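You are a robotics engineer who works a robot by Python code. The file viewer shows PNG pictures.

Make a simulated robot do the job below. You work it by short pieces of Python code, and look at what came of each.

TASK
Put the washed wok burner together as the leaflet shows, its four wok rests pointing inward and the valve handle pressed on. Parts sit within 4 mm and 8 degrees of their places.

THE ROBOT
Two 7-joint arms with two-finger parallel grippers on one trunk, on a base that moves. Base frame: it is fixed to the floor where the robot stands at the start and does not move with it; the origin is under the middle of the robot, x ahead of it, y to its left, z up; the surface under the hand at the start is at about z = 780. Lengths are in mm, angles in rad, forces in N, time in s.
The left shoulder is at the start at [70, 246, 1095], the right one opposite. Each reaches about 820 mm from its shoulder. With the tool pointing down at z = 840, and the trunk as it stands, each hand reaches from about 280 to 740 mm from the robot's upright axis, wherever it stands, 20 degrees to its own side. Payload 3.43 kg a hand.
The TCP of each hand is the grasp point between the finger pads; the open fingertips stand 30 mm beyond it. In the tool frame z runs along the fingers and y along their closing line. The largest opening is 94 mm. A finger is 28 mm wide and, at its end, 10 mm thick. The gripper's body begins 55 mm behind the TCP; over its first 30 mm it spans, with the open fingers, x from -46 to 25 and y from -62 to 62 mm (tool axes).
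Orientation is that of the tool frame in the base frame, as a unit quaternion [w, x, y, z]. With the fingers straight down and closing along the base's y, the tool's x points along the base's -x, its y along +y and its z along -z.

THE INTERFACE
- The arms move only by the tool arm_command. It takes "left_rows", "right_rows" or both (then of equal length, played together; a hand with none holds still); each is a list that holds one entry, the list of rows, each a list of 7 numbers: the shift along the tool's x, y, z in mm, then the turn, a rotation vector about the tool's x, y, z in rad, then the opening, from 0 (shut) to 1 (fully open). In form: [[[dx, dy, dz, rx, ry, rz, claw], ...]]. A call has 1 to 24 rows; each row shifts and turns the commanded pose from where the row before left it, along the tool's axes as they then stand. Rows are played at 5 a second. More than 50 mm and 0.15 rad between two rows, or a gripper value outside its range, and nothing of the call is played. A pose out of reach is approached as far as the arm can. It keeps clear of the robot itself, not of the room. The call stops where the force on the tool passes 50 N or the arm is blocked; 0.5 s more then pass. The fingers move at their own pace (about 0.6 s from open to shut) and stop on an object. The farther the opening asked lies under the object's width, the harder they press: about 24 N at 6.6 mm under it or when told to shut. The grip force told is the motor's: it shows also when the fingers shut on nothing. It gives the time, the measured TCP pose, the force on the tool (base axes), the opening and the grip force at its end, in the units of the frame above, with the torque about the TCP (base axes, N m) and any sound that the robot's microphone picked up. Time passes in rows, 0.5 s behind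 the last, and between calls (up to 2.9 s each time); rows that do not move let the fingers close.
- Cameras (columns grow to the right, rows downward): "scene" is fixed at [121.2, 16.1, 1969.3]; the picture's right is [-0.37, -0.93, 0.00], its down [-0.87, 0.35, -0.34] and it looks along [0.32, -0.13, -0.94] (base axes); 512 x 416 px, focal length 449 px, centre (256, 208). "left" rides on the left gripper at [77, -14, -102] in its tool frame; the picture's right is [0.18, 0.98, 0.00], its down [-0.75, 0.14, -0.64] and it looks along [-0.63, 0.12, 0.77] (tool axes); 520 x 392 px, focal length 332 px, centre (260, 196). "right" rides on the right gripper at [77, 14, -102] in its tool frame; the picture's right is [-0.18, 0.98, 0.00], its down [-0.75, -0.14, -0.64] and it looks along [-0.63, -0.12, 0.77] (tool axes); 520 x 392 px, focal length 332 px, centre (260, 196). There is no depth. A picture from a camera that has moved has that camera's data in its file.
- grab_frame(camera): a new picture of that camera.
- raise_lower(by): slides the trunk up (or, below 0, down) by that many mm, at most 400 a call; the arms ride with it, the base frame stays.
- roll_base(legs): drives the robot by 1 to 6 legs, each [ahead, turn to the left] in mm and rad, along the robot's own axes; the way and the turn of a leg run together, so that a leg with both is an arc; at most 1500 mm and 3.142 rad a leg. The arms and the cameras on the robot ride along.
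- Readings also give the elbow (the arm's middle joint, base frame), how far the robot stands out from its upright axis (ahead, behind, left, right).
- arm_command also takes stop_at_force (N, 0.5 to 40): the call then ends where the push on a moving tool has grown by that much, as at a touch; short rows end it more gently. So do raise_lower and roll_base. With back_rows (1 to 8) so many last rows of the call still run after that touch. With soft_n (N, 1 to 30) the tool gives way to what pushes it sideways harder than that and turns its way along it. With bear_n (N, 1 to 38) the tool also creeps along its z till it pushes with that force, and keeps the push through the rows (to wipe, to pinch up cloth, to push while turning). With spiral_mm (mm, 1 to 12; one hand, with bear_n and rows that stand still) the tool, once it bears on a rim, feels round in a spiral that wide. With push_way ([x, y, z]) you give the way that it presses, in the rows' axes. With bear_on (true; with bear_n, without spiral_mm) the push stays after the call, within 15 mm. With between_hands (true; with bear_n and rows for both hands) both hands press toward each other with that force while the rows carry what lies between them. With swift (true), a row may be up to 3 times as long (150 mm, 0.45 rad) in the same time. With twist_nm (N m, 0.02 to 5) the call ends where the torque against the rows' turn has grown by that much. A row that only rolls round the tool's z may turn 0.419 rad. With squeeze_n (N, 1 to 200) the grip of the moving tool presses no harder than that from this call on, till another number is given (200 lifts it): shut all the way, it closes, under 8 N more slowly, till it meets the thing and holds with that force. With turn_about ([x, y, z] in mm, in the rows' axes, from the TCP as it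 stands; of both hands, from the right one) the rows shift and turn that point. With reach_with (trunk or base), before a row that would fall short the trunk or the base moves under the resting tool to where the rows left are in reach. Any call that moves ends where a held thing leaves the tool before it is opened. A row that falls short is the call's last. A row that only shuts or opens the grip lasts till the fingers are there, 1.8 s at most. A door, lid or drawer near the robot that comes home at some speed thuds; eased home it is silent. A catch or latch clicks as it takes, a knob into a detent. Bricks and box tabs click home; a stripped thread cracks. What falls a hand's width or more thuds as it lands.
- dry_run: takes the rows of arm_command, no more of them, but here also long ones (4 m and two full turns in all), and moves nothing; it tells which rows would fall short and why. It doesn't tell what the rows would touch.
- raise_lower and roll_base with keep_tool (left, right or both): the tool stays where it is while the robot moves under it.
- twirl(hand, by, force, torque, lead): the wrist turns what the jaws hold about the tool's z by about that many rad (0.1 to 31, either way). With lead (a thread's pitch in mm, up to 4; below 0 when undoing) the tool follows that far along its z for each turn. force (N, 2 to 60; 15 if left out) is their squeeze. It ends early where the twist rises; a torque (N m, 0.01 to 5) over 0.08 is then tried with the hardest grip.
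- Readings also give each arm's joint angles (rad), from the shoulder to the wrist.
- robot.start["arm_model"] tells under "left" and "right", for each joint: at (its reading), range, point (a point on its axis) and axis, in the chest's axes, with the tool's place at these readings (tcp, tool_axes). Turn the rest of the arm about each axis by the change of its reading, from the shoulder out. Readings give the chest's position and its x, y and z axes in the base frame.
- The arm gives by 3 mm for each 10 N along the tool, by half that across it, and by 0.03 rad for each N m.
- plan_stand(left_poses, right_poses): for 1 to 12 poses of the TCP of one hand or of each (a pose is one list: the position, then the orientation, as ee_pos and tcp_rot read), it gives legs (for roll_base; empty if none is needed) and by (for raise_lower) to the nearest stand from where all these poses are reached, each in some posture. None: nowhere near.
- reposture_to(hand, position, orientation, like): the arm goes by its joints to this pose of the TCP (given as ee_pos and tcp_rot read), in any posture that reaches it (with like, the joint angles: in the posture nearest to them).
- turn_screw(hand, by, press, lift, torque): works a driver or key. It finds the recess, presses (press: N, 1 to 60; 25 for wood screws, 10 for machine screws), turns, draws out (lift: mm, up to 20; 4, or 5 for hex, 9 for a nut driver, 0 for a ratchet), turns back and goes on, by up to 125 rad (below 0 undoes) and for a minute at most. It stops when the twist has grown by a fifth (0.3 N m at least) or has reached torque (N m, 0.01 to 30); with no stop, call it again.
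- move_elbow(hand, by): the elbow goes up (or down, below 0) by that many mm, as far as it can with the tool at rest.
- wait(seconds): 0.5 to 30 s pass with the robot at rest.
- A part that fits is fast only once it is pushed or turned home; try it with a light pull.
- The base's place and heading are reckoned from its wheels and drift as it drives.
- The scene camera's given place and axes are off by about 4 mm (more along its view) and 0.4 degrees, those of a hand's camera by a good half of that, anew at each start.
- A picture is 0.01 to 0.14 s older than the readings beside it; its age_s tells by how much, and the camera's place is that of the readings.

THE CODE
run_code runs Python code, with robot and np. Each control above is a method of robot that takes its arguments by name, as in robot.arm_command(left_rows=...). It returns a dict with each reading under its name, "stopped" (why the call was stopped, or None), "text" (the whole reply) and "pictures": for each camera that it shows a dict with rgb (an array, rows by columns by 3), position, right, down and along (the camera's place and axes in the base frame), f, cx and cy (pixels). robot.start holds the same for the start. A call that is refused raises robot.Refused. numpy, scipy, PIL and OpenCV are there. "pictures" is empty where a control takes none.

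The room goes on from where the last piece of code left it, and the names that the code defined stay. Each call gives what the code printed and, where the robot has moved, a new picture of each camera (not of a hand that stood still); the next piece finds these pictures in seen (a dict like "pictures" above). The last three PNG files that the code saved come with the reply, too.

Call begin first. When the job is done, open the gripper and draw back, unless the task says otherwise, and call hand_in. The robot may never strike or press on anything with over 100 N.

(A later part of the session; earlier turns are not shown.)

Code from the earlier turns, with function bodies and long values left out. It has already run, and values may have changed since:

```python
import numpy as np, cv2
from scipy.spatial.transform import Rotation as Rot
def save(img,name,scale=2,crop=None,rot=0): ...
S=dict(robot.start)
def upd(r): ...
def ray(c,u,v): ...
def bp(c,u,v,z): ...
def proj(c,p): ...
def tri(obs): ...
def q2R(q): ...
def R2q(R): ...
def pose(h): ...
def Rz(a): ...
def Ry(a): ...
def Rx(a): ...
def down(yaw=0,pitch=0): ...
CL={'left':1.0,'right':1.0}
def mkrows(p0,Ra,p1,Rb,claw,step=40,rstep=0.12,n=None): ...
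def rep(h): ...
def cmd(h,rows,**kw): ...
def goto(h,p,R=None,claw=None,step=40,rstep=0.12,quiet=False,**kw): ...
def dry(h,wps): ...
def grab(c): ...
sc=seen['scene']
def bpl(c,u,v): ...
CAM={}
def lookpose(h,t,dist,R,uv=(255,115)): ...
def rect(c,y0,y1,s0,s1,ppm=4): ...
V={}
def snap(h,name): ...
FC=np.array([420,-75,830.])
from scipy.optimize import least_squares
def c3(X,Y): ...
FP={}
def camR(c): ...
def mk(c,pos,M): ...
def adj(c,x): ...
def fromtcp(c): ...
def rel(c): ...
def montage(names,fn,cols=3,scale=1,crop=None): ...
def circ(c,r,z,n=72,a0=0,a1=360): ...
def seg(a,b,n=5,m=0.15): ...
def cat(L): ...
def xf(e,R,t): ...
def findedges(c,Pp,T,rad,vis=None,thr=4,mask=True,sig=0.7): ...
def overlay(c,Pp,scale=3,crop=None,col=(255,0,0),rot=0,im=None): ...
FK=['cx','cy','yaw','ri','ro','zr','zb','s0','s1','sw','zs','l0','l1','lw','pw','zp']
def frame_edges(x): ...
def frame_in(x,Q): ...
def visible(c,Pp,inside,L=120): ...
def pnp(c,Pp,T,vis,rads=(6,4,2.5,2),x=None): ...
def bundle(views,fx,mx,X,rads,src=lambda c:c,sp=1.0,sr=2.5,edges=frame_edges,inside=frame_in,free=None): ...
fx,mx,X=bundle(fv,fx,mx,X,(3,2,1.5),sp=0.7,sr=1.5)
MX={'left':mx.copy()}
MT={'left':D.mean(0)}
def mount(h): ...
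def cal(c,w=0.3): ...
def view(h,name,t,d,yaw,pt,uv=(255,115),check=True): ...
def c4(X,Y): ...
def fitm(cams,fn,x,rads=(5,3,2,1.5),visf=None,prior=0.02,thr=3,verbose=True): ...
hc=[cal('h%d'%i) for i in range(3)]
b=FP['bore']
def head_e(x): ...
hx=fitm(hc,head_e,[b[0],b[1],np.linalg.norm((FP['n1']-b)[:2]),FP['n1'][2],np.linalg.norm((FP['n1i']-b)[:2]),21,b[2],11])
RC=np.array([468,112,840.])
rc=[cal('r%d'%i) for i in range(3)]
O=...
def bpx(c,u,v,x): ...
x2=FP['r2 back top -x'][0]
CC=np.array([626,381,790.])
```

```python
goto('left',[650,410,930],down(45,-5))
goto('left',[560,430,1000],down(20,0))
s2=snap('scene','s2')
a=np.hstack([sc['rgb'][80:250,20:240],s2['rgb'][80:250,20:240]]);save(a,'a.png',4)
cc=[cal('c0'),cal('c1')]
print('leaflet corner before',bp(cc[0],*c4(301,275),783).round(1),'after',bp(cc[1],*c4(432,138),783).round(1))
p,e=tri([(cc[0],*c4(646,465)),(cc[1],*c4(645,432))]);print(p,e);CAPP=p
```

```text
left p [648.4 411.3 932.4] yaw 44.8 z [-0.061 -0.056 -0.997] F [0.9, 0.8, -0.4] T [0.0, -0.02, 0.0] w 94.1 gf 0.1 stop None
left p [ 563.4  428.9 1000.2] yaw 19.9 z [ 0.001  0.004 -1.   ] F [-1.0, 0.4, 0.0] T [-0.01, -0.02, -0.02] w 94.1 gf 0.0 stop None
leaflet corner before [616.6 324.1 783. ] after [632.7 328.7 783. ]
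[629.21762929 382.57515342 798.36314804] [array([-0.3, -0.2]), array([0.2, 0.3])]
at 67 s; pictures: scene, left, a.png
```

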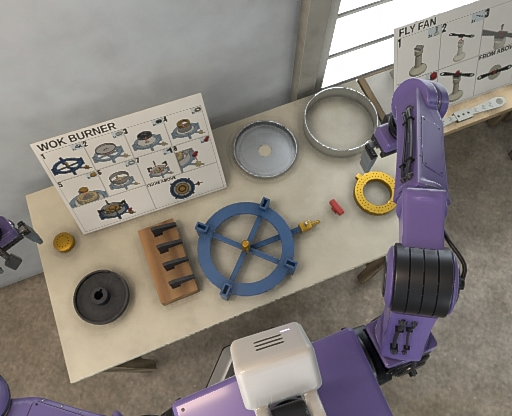

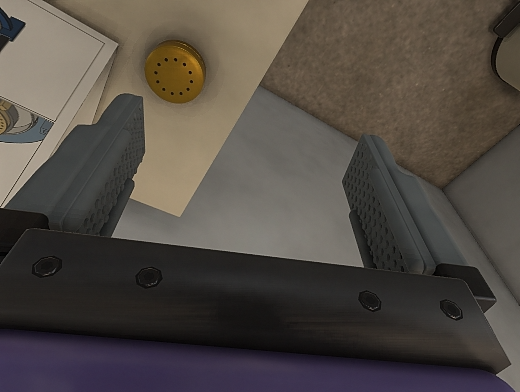

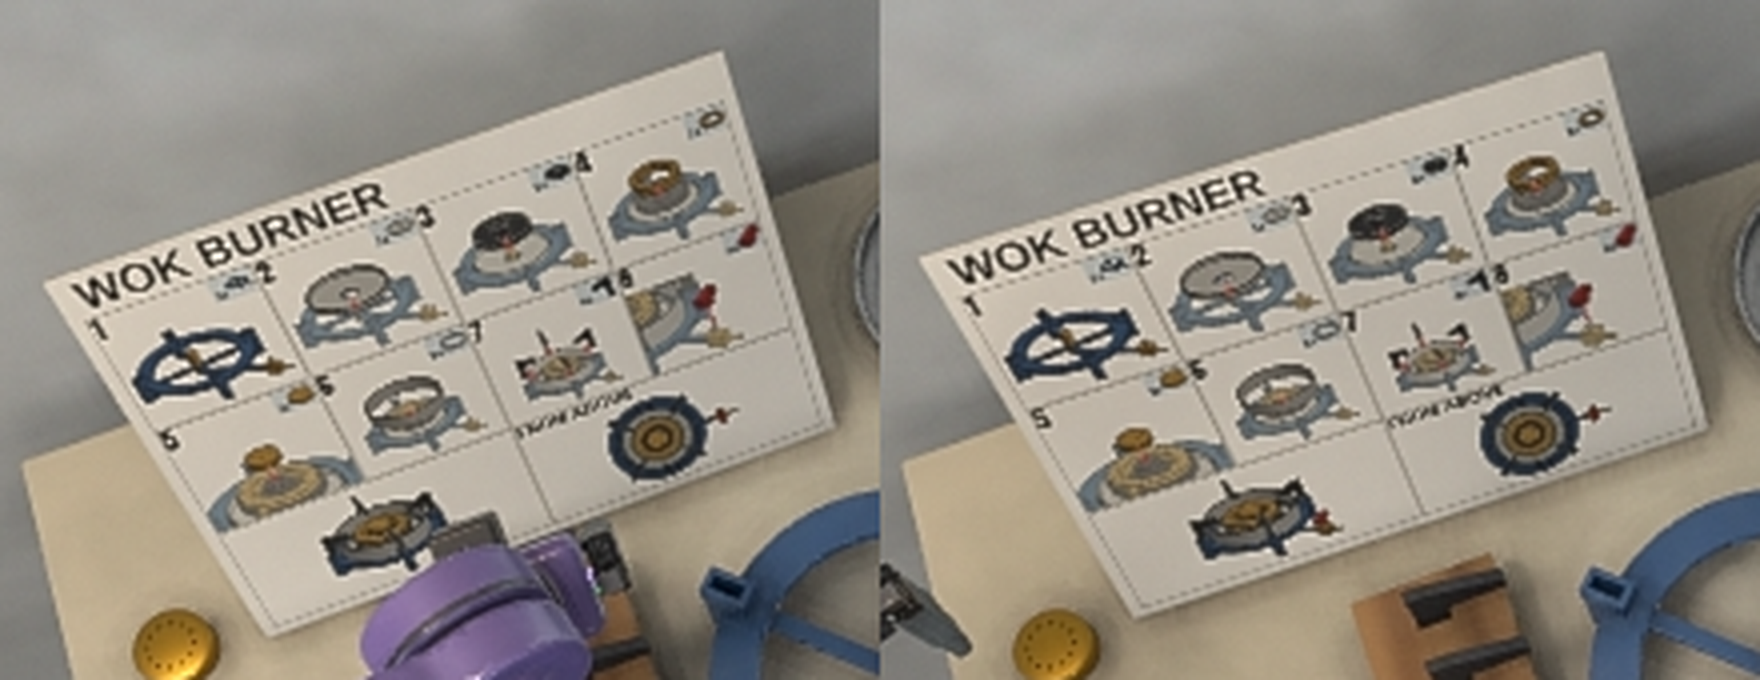

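```python
def boxpts(x0,x1,y0,y1,z0,z1,s=10):
    g=np.meshgrid(*[np.linspace(a,b,max(2,int(np.ceil((b-a)/s))+1)) for a,b in ((x0,x1),(y0,y1),(z0,z1))]);return np.stack([a.ravel() for a in g],1)
def gpts(h,claw):
    w=47*claw;sy=-14 if h=='left' else 14
    L=[]
    for sg in (1,-1):
        L.append(boxpts(-14,14,w,w+11,0,30)*[1,sg,1]);L.append(boxpts(-14,14,w,w+22,-55,0)*[1,sg,1])
    L.append(boxpts(-46,25,-66,66,-85,-55,15));L.append(boxpts(-55,50,-66,66,-230,-85,25));L.append(boxpts(55,108,sy-28,sy+28,-140,-85,15))
    return np.vstack(L)
def d_box(Q,lo,hi):
    d=np.maximum(np.array(lo)-Q,Q-np.array(hi));return np.linalg.norm(np.maximum(d,0),axis=-1)+np.minimum(d.max(-1),0)
def d_cyl(Q,c,r,z1,z0=770):
    d=np.stack([np.hypot(Q[:,0]-c[0],Q[:,1]-c[1])-r,np.maximum(Q[:,2]-z1,z0-Q[:,2])],1);return np.linalg.norm(np.maximum(d,0),axis=-1)+np.minimum(d.max(-1),0)
def d_leaf(Q):
    x0=612+(Q[:,1]+95)/424*20
    d=np.stack([-(Q[:,0]-x0)*0.877+(Q[:,2]-783)*0.481,Q[:,2]-1056,Q[:,1]-337,-94-Q[:,1]],1);return np.linalg.norm(np.maximum(d,0),axis=-1)+np.minimum(d.max(-1),0)
OB={'leaflet':d_leaf,'table':lambda Q:Q[:,2]-780,'frame':lambda Q:d_cyl(Q,(420,-71),143,868),'valve':lambda Q:d_box(Q,(400,-300,780),(440,-200,836)),
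'rests':lambda Q:d_box(Q,(388,77,780),(549,144,871)),'head':lambda Q:d_cyl(Q,(440.6,321.5),70,831),'cap':lambda Q:d_cyl(Q,(629,382.6),28,799),
'tray':lambda Q:d_cyl(Q,(680,-235),92,800),'shield':lambda Q:d_cyl(Q,(671,-470),108,835),'ring':lambda Q:d_cyl(Q,(437,-470),66,805),'wall':lambda Q:840-Q[:,0],'side':lambda Q:d_box(Q,(200,-1200,700),(1000,-640,1150))}
HELD={'left':None,'right':None}
def clear(h,p1,Rb,claw=None,start=None):
    p0,Ra=pose(h) if start is None else start
    G=gpts(h,max(CL[h],claw or 0))
    if HELD[h] is not None: G=np.vstack([G,HELD[h]])
    rv=Rot.from_matrix(Ra.T@Rb).as_rotvec();out={}
    Q=np.vstack([G@(Ra@Rot.from_rotvec(rv*t).as_matrix()).T+p0+(np.array(p1)-p0)*t for t in np.linspace(0,1,20)])
    for n,f in OB.items(): out[n]=round(float(f(Q).min()))
    o='left' if h=='right' else 'right';po,Ro=pose(o)
    out['other']=round(float(min(np.linalg.norm(Q-(po+Ro@[10,0,z]),axis=1).min() for z in (0,-60,-120,-200))-100))
    return out
def go(h,p,R=None,claw=None,ignore=(),margin=12,**kw):
    if R is None: R=pose(h)[1]
    c=clear(h,p,R,claw);bad={k:v for k,v in c.items() if v<margin and k not in ignore}
    if bad: raise RuntimeError('too close %s'%bad)
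    return goto(h,p,R,claw,**kw)
def view(h,name,t,d,yaw,pt,uv=(255,115),ignore=()):
    R=down(yaw,pt);p=lookpose(h,t,d,R,uv)
    p0,Ra=pose(h);r=robot.dry_run(**{h+'_rows':[mkrows(p0,Ra,p,R,CL[h],100,0.4)]})
    if 'every row' not in r['text']: print(name,p.round(),r['text']);return None
    try: go(h,p,R,ignore=ignore)
    except RuntimeError as e: print(name,e);return None
    snap(h,name);return cal(name) if h in MX else V[name]
gv=[]
for k,(yaw,pt,d,uv) in enumerate([(0,0,400,(265,115)),(0,-12,300,(265,115)),(0,18,320,(265,115)),(45,0,260,(265,140)),(90,0,330,(265,115)),(135,-10,380,(265,115)),(180,-10,330,(265,115)),(180,-10,260,(265,140)),(135,0,280,(265,140)),(90,-15,400,(265,100)),(20,0,260,(265,150)),(-40,-8,330,(265,115))]):
    c=view('right','g%d'%k,FC,d,yaw,pt,uv)
    if c: gv.append('g%d'%k);print(S['right_joint angles'])
montage(gv,'a.png',3,1,(0,0,520,270))
```

```text
g0 [ 323.  -63. 1088.] right hand would fall short: row 1, 2, 3, 4 (row 1: the arm would meet the robot's body; short by 41.0 mm and 0.0 rad; another posture of the arm reaches the last pose; with reach_with the robot looks for a place from which the rows are in reach)
g1 [ 403.  -69. 1006.] right hand would fall short: row 2, 3, 4 (row 2: the arm would meet the robot's body; short by 92.0 mm and 0.035 rad; another posture of the arm reaches the last pose; with reach_with the robot looks for a place from which the rows are in reach)
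g2 [303. -68. 988.] right hand would fall short: row 1, 2, 3, 4 (row 1: the arm would meet the robot's body; short by 50.0 mm and 0.035 rad; another posture of the arm reaches the last pose; with reach_with the robot looks for a place from which the rows are in reach)
g3 [ 379. -108.  954.] right hand would fall short: row 1, 2, 3, 4 (row 1: the arm would meet the robot's body; short by 11.0 mm and 0.017 rad; another posture of the arm reaches the last pose; with reach_with the robot looks for a place from which the rows are in reach)
g4 [ 412. -142. 1026.] right hand would fall short: row 2, 3, 4 (row 2: the arm would meet the robot's body; short by 68.0 mm and 0.384 rad; another posture of the arm reaches the last pose; with reach_with the robot looks for a place from which the rows are in reach)
g5 [ 444. -115. 1082.] right hand would fall short: row 2, 3, 4, 5, 6 (row 2: the arm would meet the robot's body; short by 28.0 mm and 0.244 rad; another posture of the arm reaches the last pose; with reach_with the robot looks for a place from which the rows are in reach)
g6 [ 452.  -83. 1034.] right hand would fall short: row 2, 3, 4, 5, 6, 7, 8 (row 2: the arm would meet the robot's body; short by 14.0 mm and 0.14 rad; another posture of the arm reaches the last pose; with reach_with the robot looks for a place from which the rows are in reach)
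g7 [450. -81. 961.] right hand would fall short: row 2, 3, 4, 5, 6, 7, 8 (row 2: the arm would meet the robot's body; short by 7.0 mm and 0.052 rad; another posture of the arm reaches the last pose; with reach_with the robot looks for a place from which the rows are in reach)
right p [ 458.9 -123.6  969.4] yaw 134.9 z [-0.002 -0.004 -1.   ] F [0.2, -0.4, 0.2] T [0.02, -0.01, 0.0] w 94.2 gf 0.0 stop None
[2.786, -0.12, 0.283, 1.897, 0.281, -1.018, -1.782]
right p [ 409.3  -85.8 1109.6] yaw 89.9 z [ 0.01  -0.259 -0.966] F [0.1, 0.3, -0.4] T [0.01, 0.02, -0.03] w 94.2 gf 0.0 stop None
[2.962, 0.007, 0.618, 1.763, 0.171, -1.669, -0.367]
right p [362.7 -88.8 948.8] yaw 20.0 z [-0.005  0.005 -1.   ] F [-0.2, -0.1, -0.1] T [-0.01, 0.0, 0.0] w 94.2 gf 0.1 stop None
[2.812, 0.136, 0.581, 2.208, -0.175, -0.897, 0.719]
right p [ 396.1  -42.5 1031.8] yaw -40.2 z [-0.108  0.088 -0.99 ] F [-0.2, 0.2, 0.1] T [-0.01, -0.03, -0.01] w 94.2 gf 0.1 stop None
[2.848, 0.056, 0.592, 1.899, 0.267, -1.262, 1.66]
at 79 s; pictures: scene, right, a.png
```

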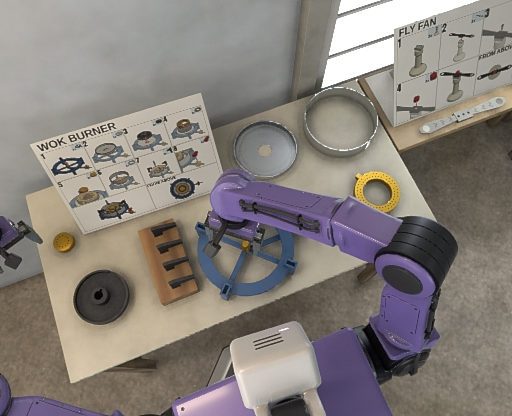

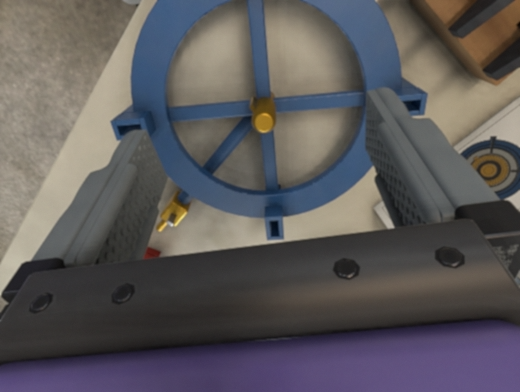

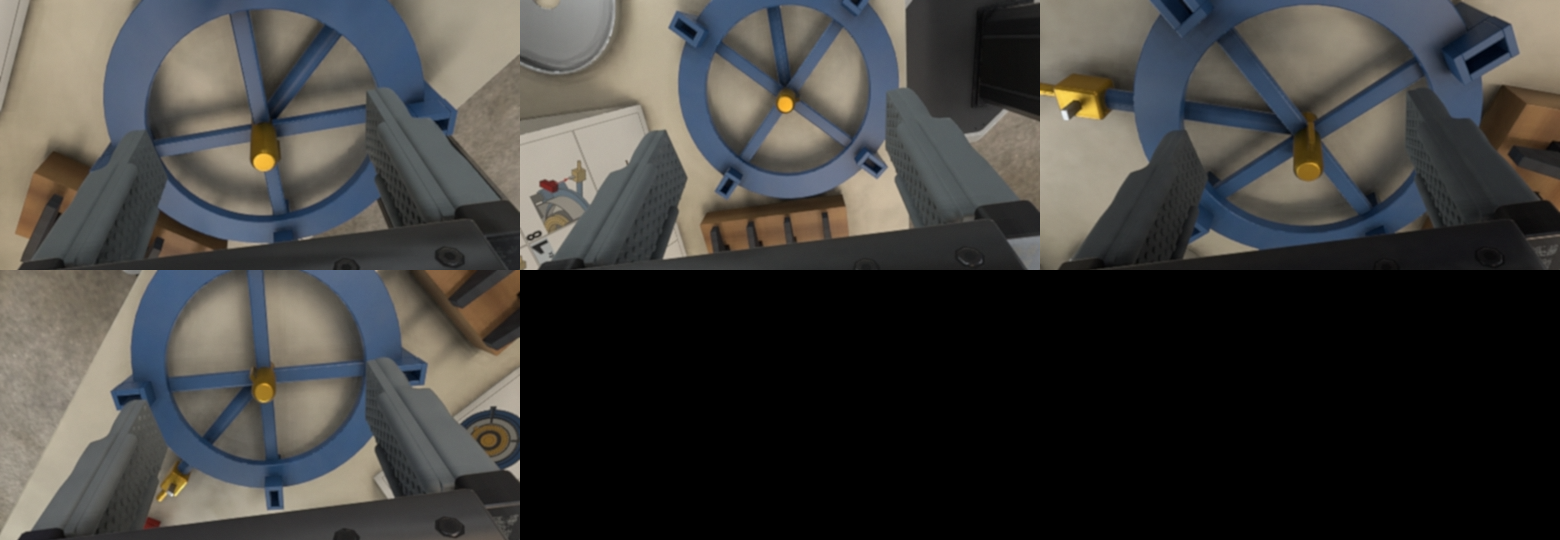

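```python
print(S['right_elbow'])
r=upd(robot.move_elbow(hand='right',by=-70));print(S['right_elbow'],S['right_joint angles'],r['stopped'])
for k,(yaw,pt,d,uv) in enumerate([(0,0,400,(265,115)),(0,-12,300,(265,115)),(0,18,320,(265,115)),(45,0,260,(265,140)),(90,0,330,(265,115)),(135,-10,380,(265,115)),(180,-10,330,(265,115)),(180,-10,260,(265,140))]):
    c=view('right','g%d'%k,FC,d,yaw,pt,uv)
    if c: gv.append('g%d'%k);print(S['right_joint angles'])
print(gv)
```

```text
[178.4, -247.9, 1366.1]
[259.0, -345.0, 1295.8] [2.443, 0.438, 1.025, 1.899, -0.267, -1.494, 2.222] None
right p [ 320.7  -64.8 1088.7] yaw 0.3 z [ 0.004  0.    -1.   ] F [-0.2, -0.3, 0.1] T [0.0, -0.01, 0.01] w 94.2 gf 0.0 stop None
[2.552, 0.59, 1.243, 2.117, -0.229, -1.719, 1.85]
right p [ 405.6  -67.7 1004.8] yaw -0.0 z [-0.209 -0.006 -0.978] F [1.1, -0.4, -0.1] T [0.02, 0.01, -0.03] w 94.2 gf 0.0 stop None
[2.238, 0.489, 1.122, 1.841, -0.304, -1.731, 1.655]
right p [301.  -68.2 989.8] yaw -0.4 z [ 0.308  0.005 -0.951] F [-0.4, 0.4, -0.6] T [0.02, 0.05, -0.02] w 94.2 gf 0.0 stop None
[2.534, 0.564, 1.175, 2.496, -0.86, -1.344, 2.136]
right p [ 378.5 -109.2  955.3] yaw 45.0 z [-0.004  0.    -1.   ] F [-0.6, 0.3, 0.3] T [0.02, 0.03, -0.02] w 94.2 gf 0.0 stop None
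[2.149, 0.735, 1.159, 2.189, -0.747, -1.592, 1.009]
right p [ 411.1 -139.4 1025.6] yaw 90.1 z [ 0.003 -0.003 -1.   ] F [-0.3, 0.0, 1.1] T [-0.01, -0.01, -0.03] w 94.2 gf 0.1 stop None
[2.128, 0.826, 1.342, 2.053, -0.545, -1.909, 0.229]
right p [ 445.1 -117.1 1081.6] yaw 134.8 z [ 0.129 -0.121 -0.984] F [-0.4, -0.6, 0.0] T [0.01, -0.01, -0.04] w 94.2 gf 0.0 stop None
[2.089, 0.649, 1.51, 1.869, -0.492, -2.197, -0.367]
right p [ 454.1  -82.4 1032.9] yaw -179.7 z [ 0.173 -0.004 -0.985] F [0.3, 0.8, 0.6] T [-0.04, 0.02, 0.03] w 94.2 gf 0.1 stop None
[1.74, 0.621, 1.758, 1.925, -0.75, -2.175, -1.077]
right p [449. -77. 962.] yaw -179.9 z [ 0.173 -0.002 -0.985] F [-0.6, 0.2, 0.3] T [-0.01, 0.01, 0.0] w 94.2 gf 0.1 stop None
[1.566, 0.639, 1.737, 2.002, -0.974, -2.079, -1.094]
['g8', 'g9', 'g10', 'g11', 'g0', 'g1', 'g2', 'g3', 'g4', 'g5', 'g6', 'g7']
at 93 s; pictures: scene, right
```

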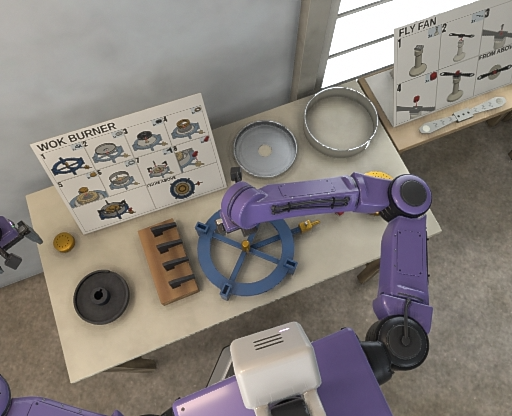

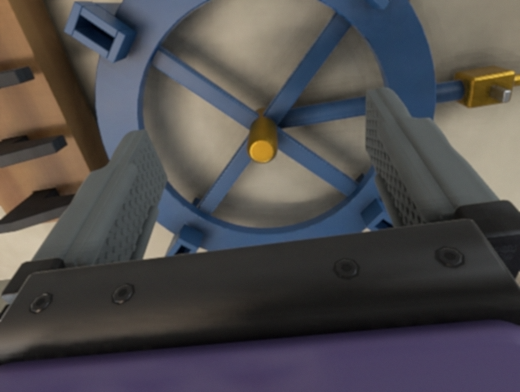

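```python
for k in gv: X[k]=np.zeros(6)
fr=np.r_[0.05,0.05,0.05,np.ones(13)*3];fr[5]=fr[10]=0.3
fxr,mxr,X=bundle(gv,fx.copy(),np.zeros(6),X,(7,5,3,2,2),sp=0.7,sr=1.5,free=fr)
print({k:float(v) for k,v in zip(FK,fxr.round(1))})
D=[]
for k in gv:
    c=V[k];ct=adj(c,mxr+X[k]);cf=fromtcp(c)
    D.append(np.r_[camR(cf).T@(ct['position']-cf['position']),Rot.from_matrix(camR(cf).T@camR(ct)).as_rotvec()*1000])
D=np.array(D);print('true vs tcp',D.mean(0).round(2),D.std(0).round(2));print('true vs cam std',np.array([X[k] for k in gv]).std(0).round(2))
MX['right']=mxr.copy();MT['right']=D.mean(0);CAM['right']=mount('right');print(CAM['right'])
Pp,T=frame_edges(fxr);ims=[]
for k in ('g0','g2','g7','g10'):
    c=cal(k);ims.append(overlay(c,Pp[visible(c,Pp,lambda Q:frame_in(fx,Q))],2,(40,0,460,260)))
montage(ims,'a.png',2)
```

```text
7 2953.2 0.52 [ 1.22 -0.39  1.98 -2.44  1.15 -4.3 ]
5 1419.0 0.42 [ 1.08 -0.05  1.64 -2.22  1.87 -4.78]
3 462.0 0.31 [ 1.19  0.28  1.42 -1.79  1.42 -4.03]
2 250.3 0.28 [ 1.22  0.4   1.31 -1.7   1.18 -3.35]
2 248.6 0.27 [ 1.23  0.45  1.26 -1.68  1.16 -3.41]
{'cx': 418.7, 'cy': -71.4, 'yaw': 45.1, 'ri': 95.9, 'ro': 127.5, 'zr': 829.0, 'zb': 819.1, 's0': 109.5, 's1': 141.7, 'sw': 9.6, 'zs': 851.3, 'l0': 115.0, 'l1': 136.9, 'lw': 4.3, 'pw': 7.6, 'zp': 815.2}
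true vs tcp [ 1.53  0.86  1.38  0.68  0.8  -2.59] [0.67 0.97 0.65 1.56 1.05 1.04]
true vs cam std [0.31 0.38 0.57 0.75 0.47 0.6 ]
{'position': array([  75.20265634,   15.22318999, -101.49955744]), 'right': array([-0.1812486 ,  0.98343655,  0.00122746]), 'down': array([-0.75324956, -0.13802218, -0.64309018]), 'along': array([-0.63226896, -0.11748378,  0.76578947]), 'f': 332.4, 'cx': 260.0, 'cy': 196.0, 'h': 'right'}
at 93 s; pictures: a.png
```

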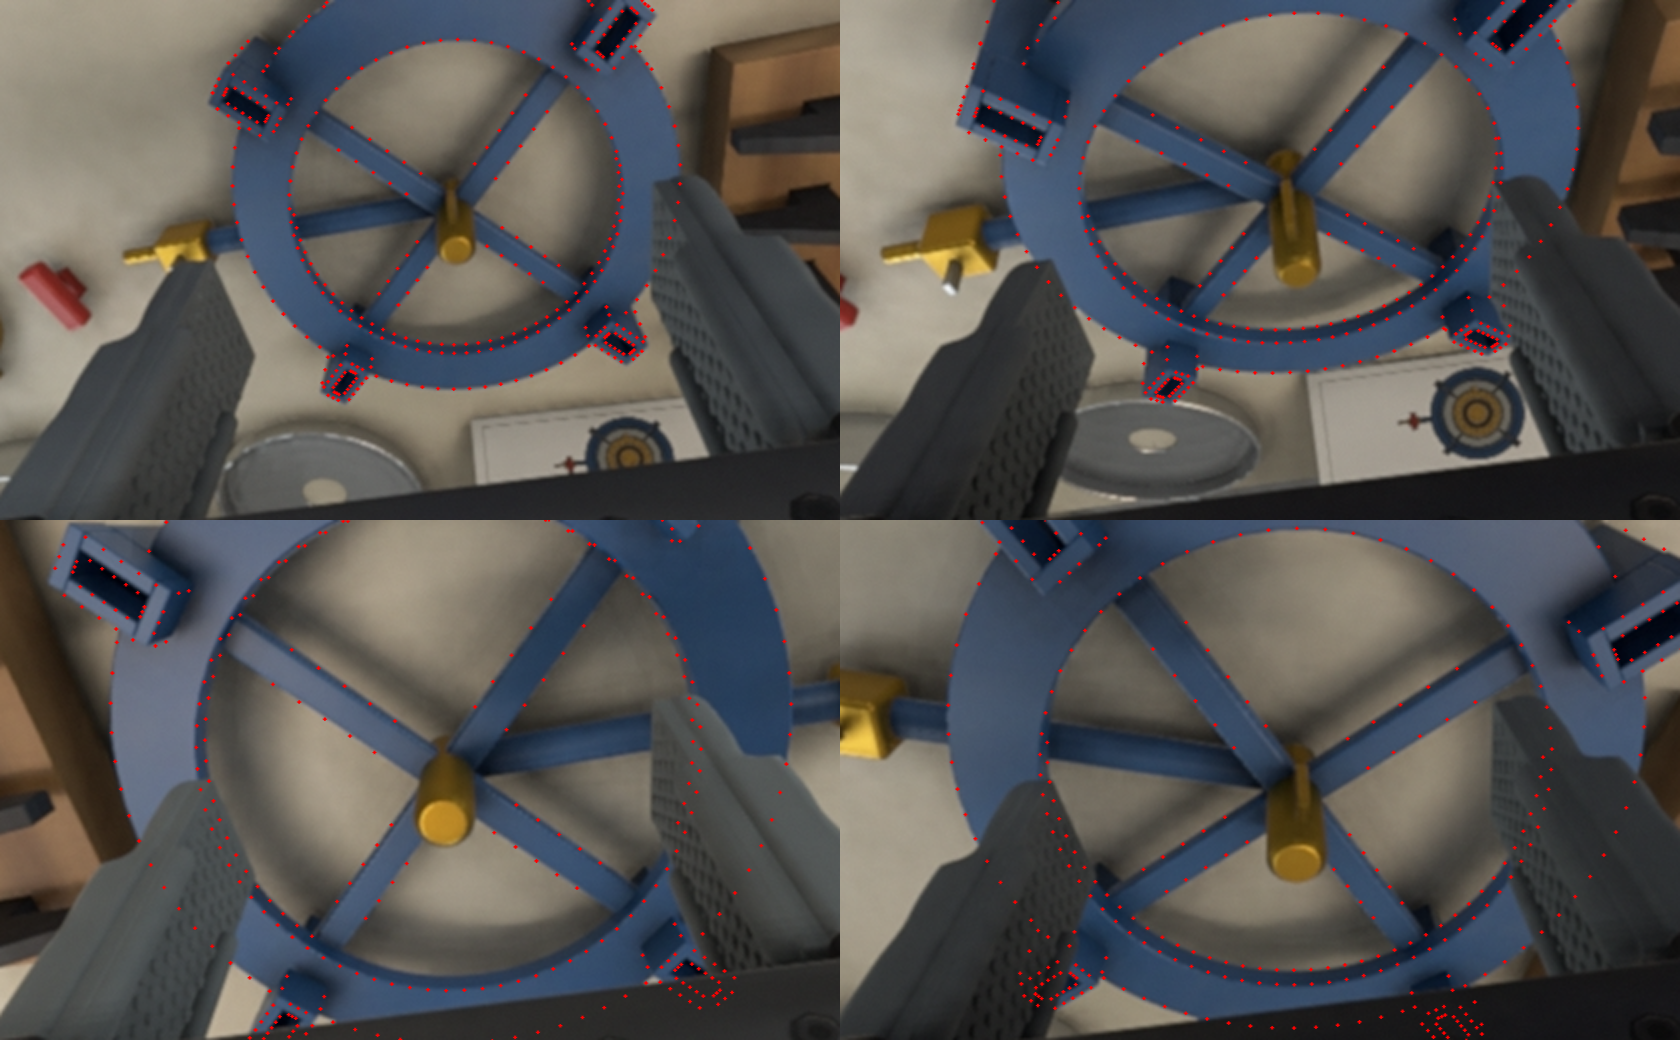

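```python
go('right',[440,-300,960],down(180,0))
HN=np.array([442,-353,790.])
for i,(yaw,pt,d) in enumerate([(150,0,210),(80,0,210),(0,0,210)]):
    c=view('right','n%d'%i,HN,d,yaw,pt,(265,100))
    if c: save(c['rgb'],'abc'[i]+'.png',4,(120,0,400,240))
```

```text
right p [ 435.1 -304.1  961.8] yaw 179.9 z [ 0.     0.008 -1.   ] F [0.4, -0.4, 0.2] T [-0.01, 0.0, 0.02] w 94.2 gf 0.0 stop None
right p [ 452.5 -357.1  878.4] yaw 149.6 z [ 0.001  0.002 -1.   ] F [-1.0, -0.3, 0.0] T [-0.03, -0.03, -0.01] w 94.2 gf 0.1 stop None
right p [ 445.4 -359.3  881.1] yaw 80.3 z [-0.006 -0.005 -1.   ] F [-1.1, 0.1, 0.8] T [-0.01, 0.0, -0.01] w 94.2 gf 0.2 stop None
right p [ 429.9 -357.   878.5] yaw -0.2 z [-0.    -0.004 -1.   ] F [-0.2, -0.1, 0.8] T [-0.02, 0.01, -0.01] w 94.2 gf 0.1 stop None
at 102 s; pictures: scene, right, a.png, b.png, c.png
```

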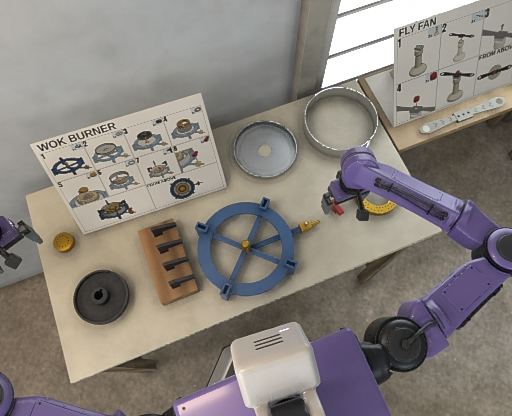

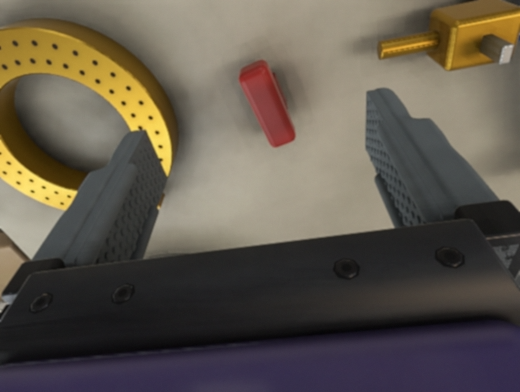

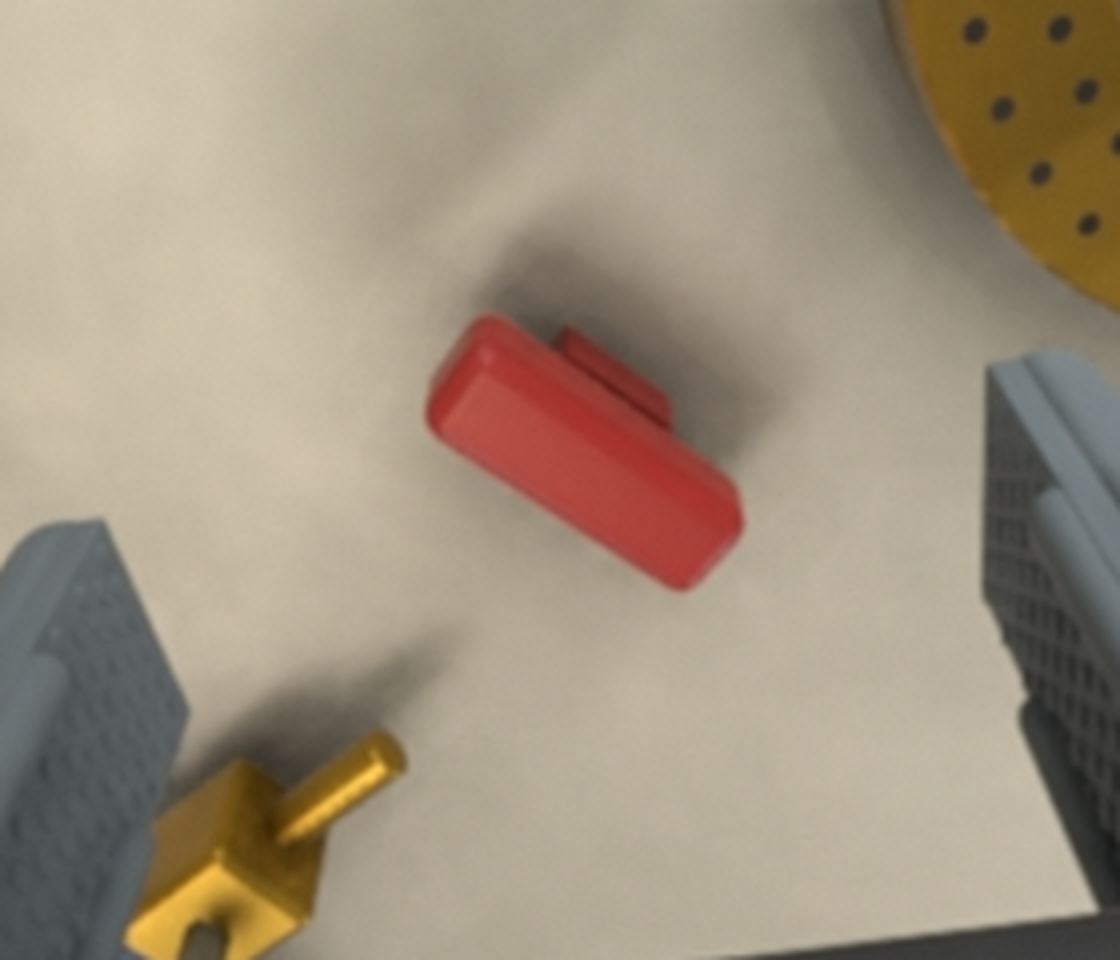

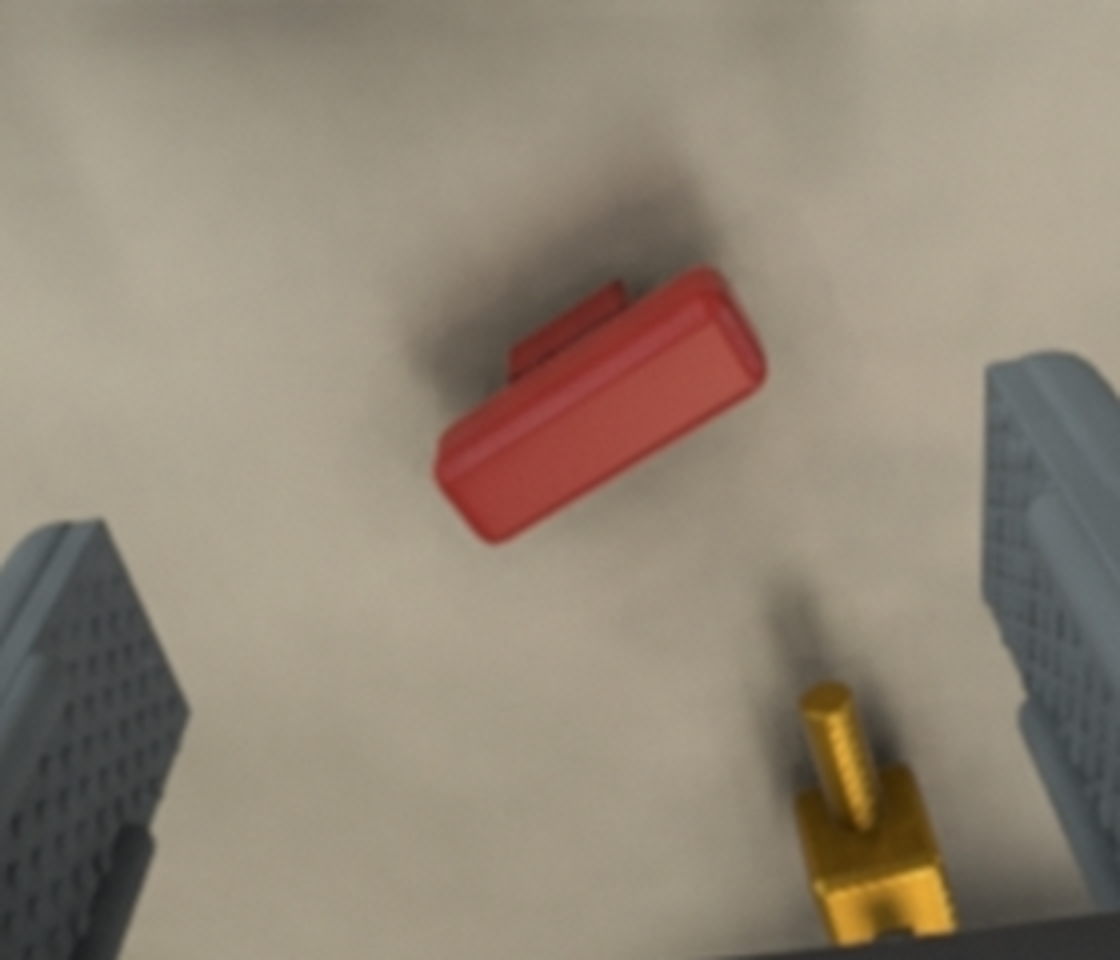

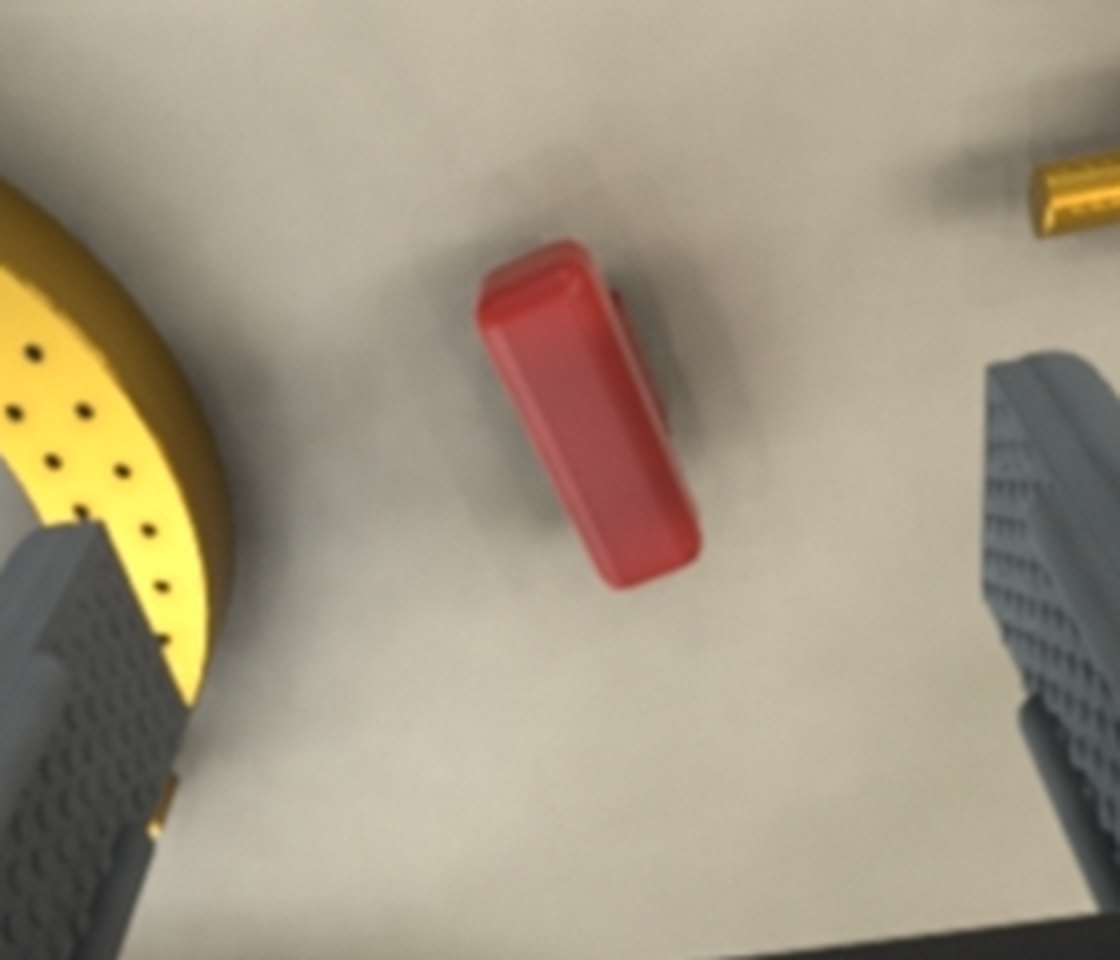

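```python
go('right',[430,-400,940],down(0,0))
RG=np.array([435,-468,795.])
for i,(yaw,pt,d) in enumerate([(0,-10,250),(80,0,250),(170,10,250)]):
    c=view('right','b%d'%i,RG,d,yaw,pt,(265,110))
    if c: save(c['rgb'],'abc'[i]+'.png',4,(120,0,400,240))
```

```text
right p [ 432.1 -402.2  939.3] yaw -0.0 z [ 0.008  0.004 -1.   ] F [0.5, 0.8, 0.2] T [0.06, 0.0, 0.04] w 94.2 gf 0.1 stop None
right p [ 425.9 -466.7  924.7] yaw -0.1 z [-0.181  0.002 -0.983] F [-0.3, 0.1, -0.8] T [-0.01, 0.01, -0.03] w 94.2 gf 0.1 stop None
right p [ 429.2 -497.2  918.2] yaw 80.2 z [ 0.001 -0.002 -1.   ] F [-0.1, 0.6, -0.3] T [0.0, -0.03, 0.0] w 94.2 gf 0.1 stop None
right p [ 485.3 -476.3  911.9] yaw 170.2 z [-0.169  0.029 -0.985] F [0.4, -0.1, 0.0] T [0.0, -0.02, -0.03] w 94.2 gf 0.1 stop None
at 110 s; pictures: scene, right, a.png, b.png, c.png
```

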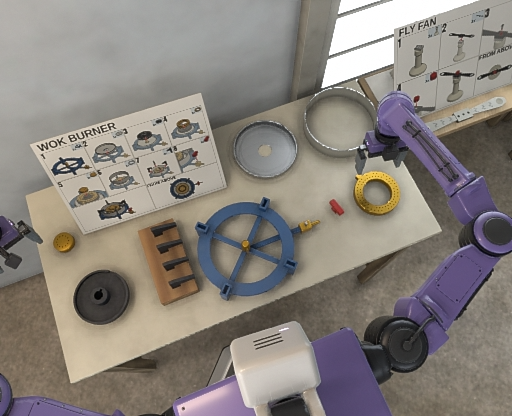

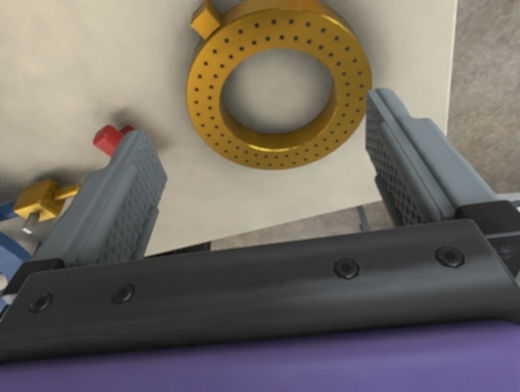

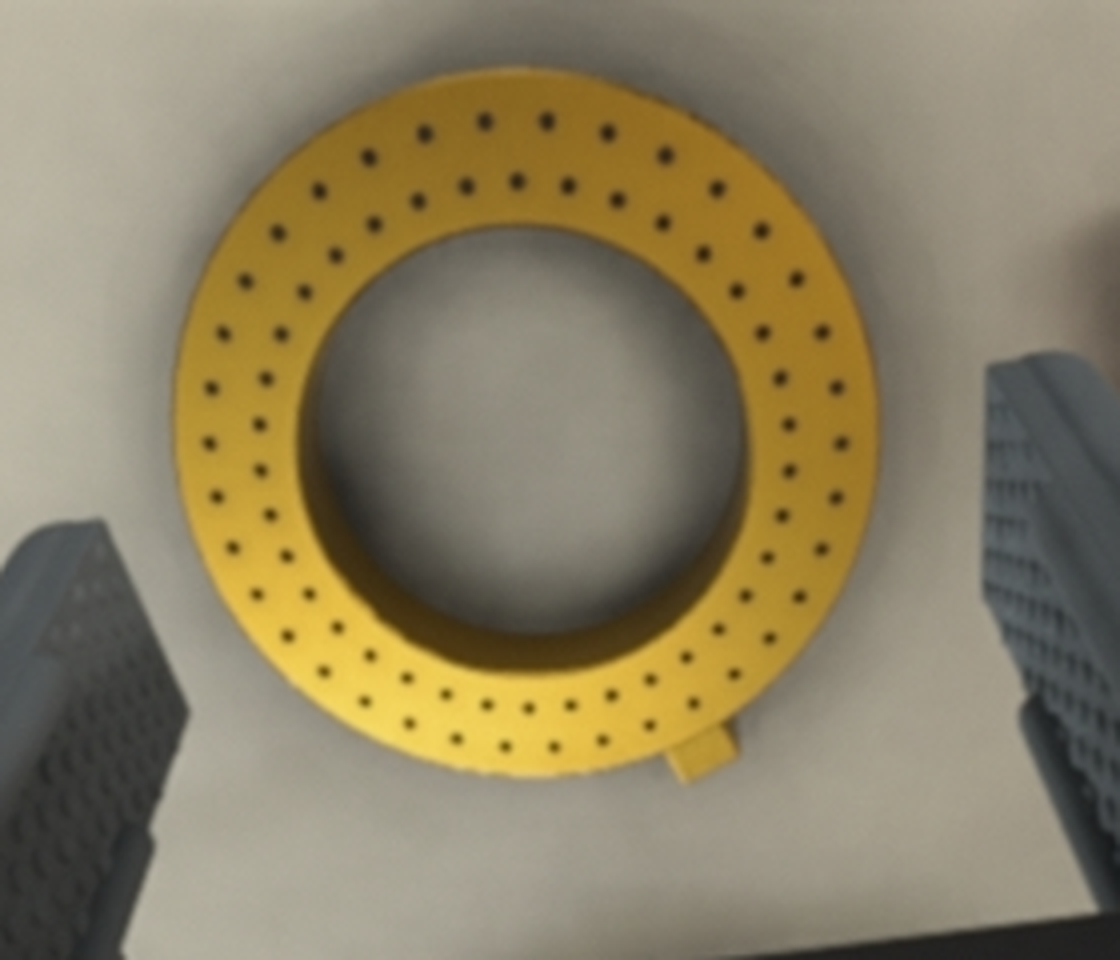

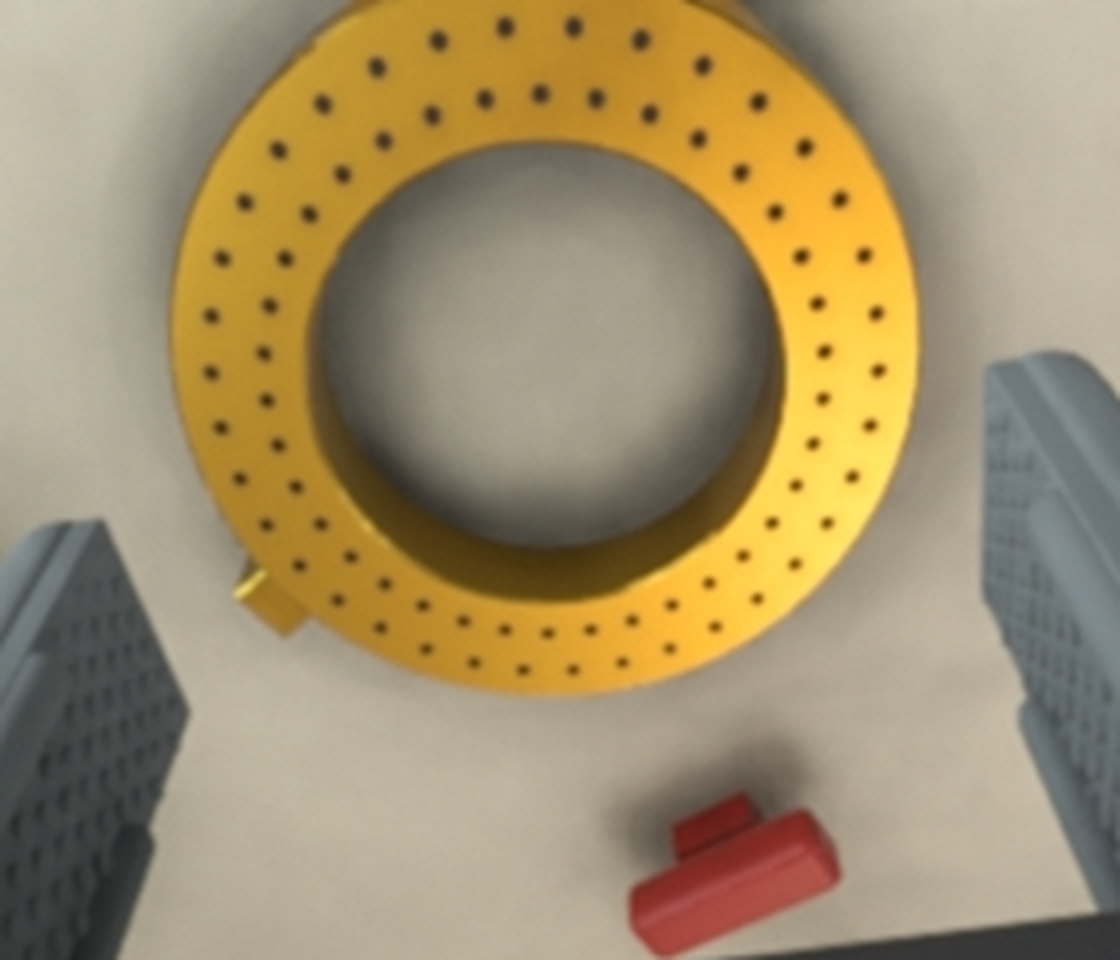

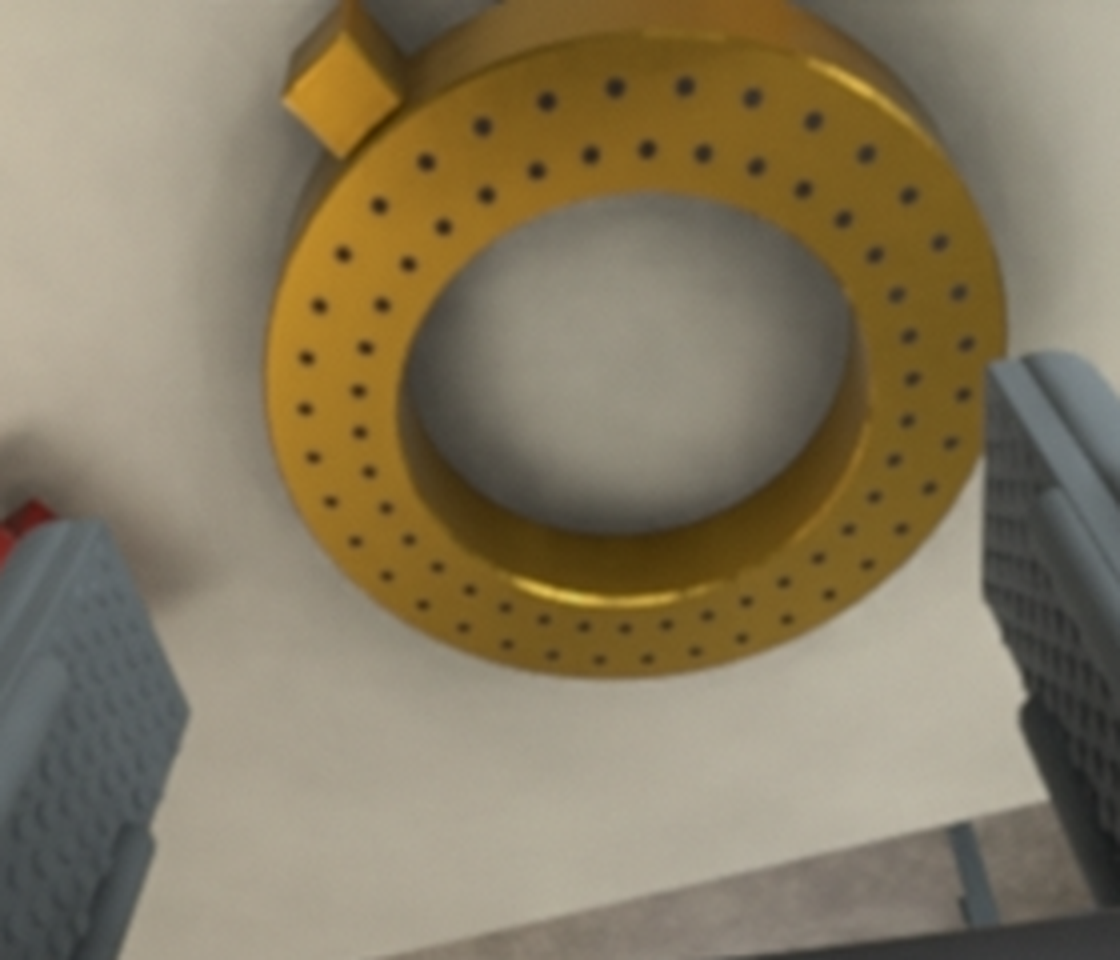

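```python
bc=[cal('b%d'%i) for i in range(3)]
for n,o in dict(l1=[(688,785),(234,595),(346,29)],l2=[(740,755),(286,638),(282,98)]).items():
    p,e=tri([(c,*c4(*xy)) for c,xy in zip(bc,o)]);FP[n]=p;print(n,p.round(1),np.array(e).ravel())
ctr,e=tri([(c,*c4(*xy)) for c,xy in zip(bc,[(524,470),(545,400),(636,420)])]);print(ctr,e)
def ring_e(x): return cat([circ(x[:2],x[2],x[3]),circ(x[:2],x[4],x[3])])
bx=fitm(bc,ring_e,[ctr[0],ctr[1],62,808,40],(9,6,3,2,1.5))
m_=(FP['l1']+FP['l2'])/2;print('lug',np.degrees(np.arctan2(m_[1]-bx[1],m_[0]-bx[0])),np.linalg.norm(FP['l1']-FP['l2']),np.linalg.norm(m_[:2]-bx[:2]))
montage([overlay(c,np.vstack([ring_e(bx)[0],circ(bx[:2],bx[4],781)[0]]),2,(120,0,400,240)) for c in bc],'a.png')
go('right',[500,-440,1000],down(120,0))
SH=np.array([671,-470,810.])
vs=[]
for i,(yaw,pt,d) in enumerate([(90,0,350),(30,0,350),(0,-12,350)]):
    c=view('right','s%d'%(i+10),SH,d,yaw,pt,(265,115))
    if c: vs.append('s%d'%(i+10))
TR=np.array([680,-235,790.])
for i,(yaw,pt,d) in enumerate([(0,0,320),(45,-5,320),(90,0,320)]):
    c=view('right','t%d'%i,TR,d,yaw,pt,(265,115))
    if c: vs.append('t%d'%i)
montage(vs,'b.png',3,1.5,(100,0,440,260))
```

```text
l1 [ 510.2 -458.1  794.4] [-1.4 -0.8  0.1  1.1 -1.  -0.7]
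l2 [ 505.  -445.8  794.8] [-0.5 -0.5  0.1  0.9  0.2 -0.7]
[ 436.91569642 -477.94052176  800.33951907] [array([-0.6, -0.4]), array([-0.2,  0.5]), array([-0.3, -0.2])]
fit [ 436.65 -477.78   63.78  800.51   41.15] n 416 med 0.4
lug 19.969292017368662 13.356836925423947 75.49775181326675
right p [ 500.9 -439.9 1001.1] yaw 119.7 z [ 0.004 -0.    -1.   ] F [-0.9, -0.1, 0.4] T [-0.03, 0.02, 0.01] w 94.2 gf 0.0 stop None
s10 [ 663. -548. 1022.] right hand would fall short: row 2 (row 2: the arm is stretched; short by 50.0 mm and 0.122 rad; no clear posture reaches the last pose from here; it does with the base 100.0 mm ahead and 0.0 to the left and the trunk moved by 150.0; it does with the tool turned by [-0.367, -0.367, 0.0] rad about the base axes; with reach_with the robot looks for a place from which the rows are in reach)
right p [ 597.6 -502.2 1021.7] yaw 29.8 z [-0.008 -0.    -1.   ] F [0.3, -0.5, 0.8] T [0.02, -0.01, 0.0] w 94.2 gf 0.0 stop None
s12 [ 639. -462. 1034.] right hand would fall short: row 2 (row 2: the arm is stretched; short by 28.0 mm and 0.262 rad; no clear posture reaches the last pose from here; it does with the base 100.0 mm ahead and 0.0 to the left; it does with the tool turned by [0.0, -0.524, 0.0] rad about the base axes; with reach_with the robot looks for a place from which the rows are in reach)
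right p [ 613.  -228.1  973. ] yaw -0.0 z [ 0.004  0.    -1.   ] F [0.3, -0.1, 0.0] T [0.03, 0.0, -0.01] w 94.2 gf 0.0 stop None
right p [ 640.8 -264.2  983.6] yaw 45.1 z [-0.064 -0.059 -0.996] F [-0.3, -0.7, 0.4] T [-0.04, 0.01, 0.0] w 94.2 gf 0.0 stop None
right p [ 675.6 -301.7  974.7] yaw 90.2 z [ 0.001  0.001 -1.   ] F [-0.3, -0.4, 0.8] T [0.01, 0.0, -0.01] w 94.2 gf 0.2 stop None
at 121 s; pictures: scene, right, a.png, b.png
```

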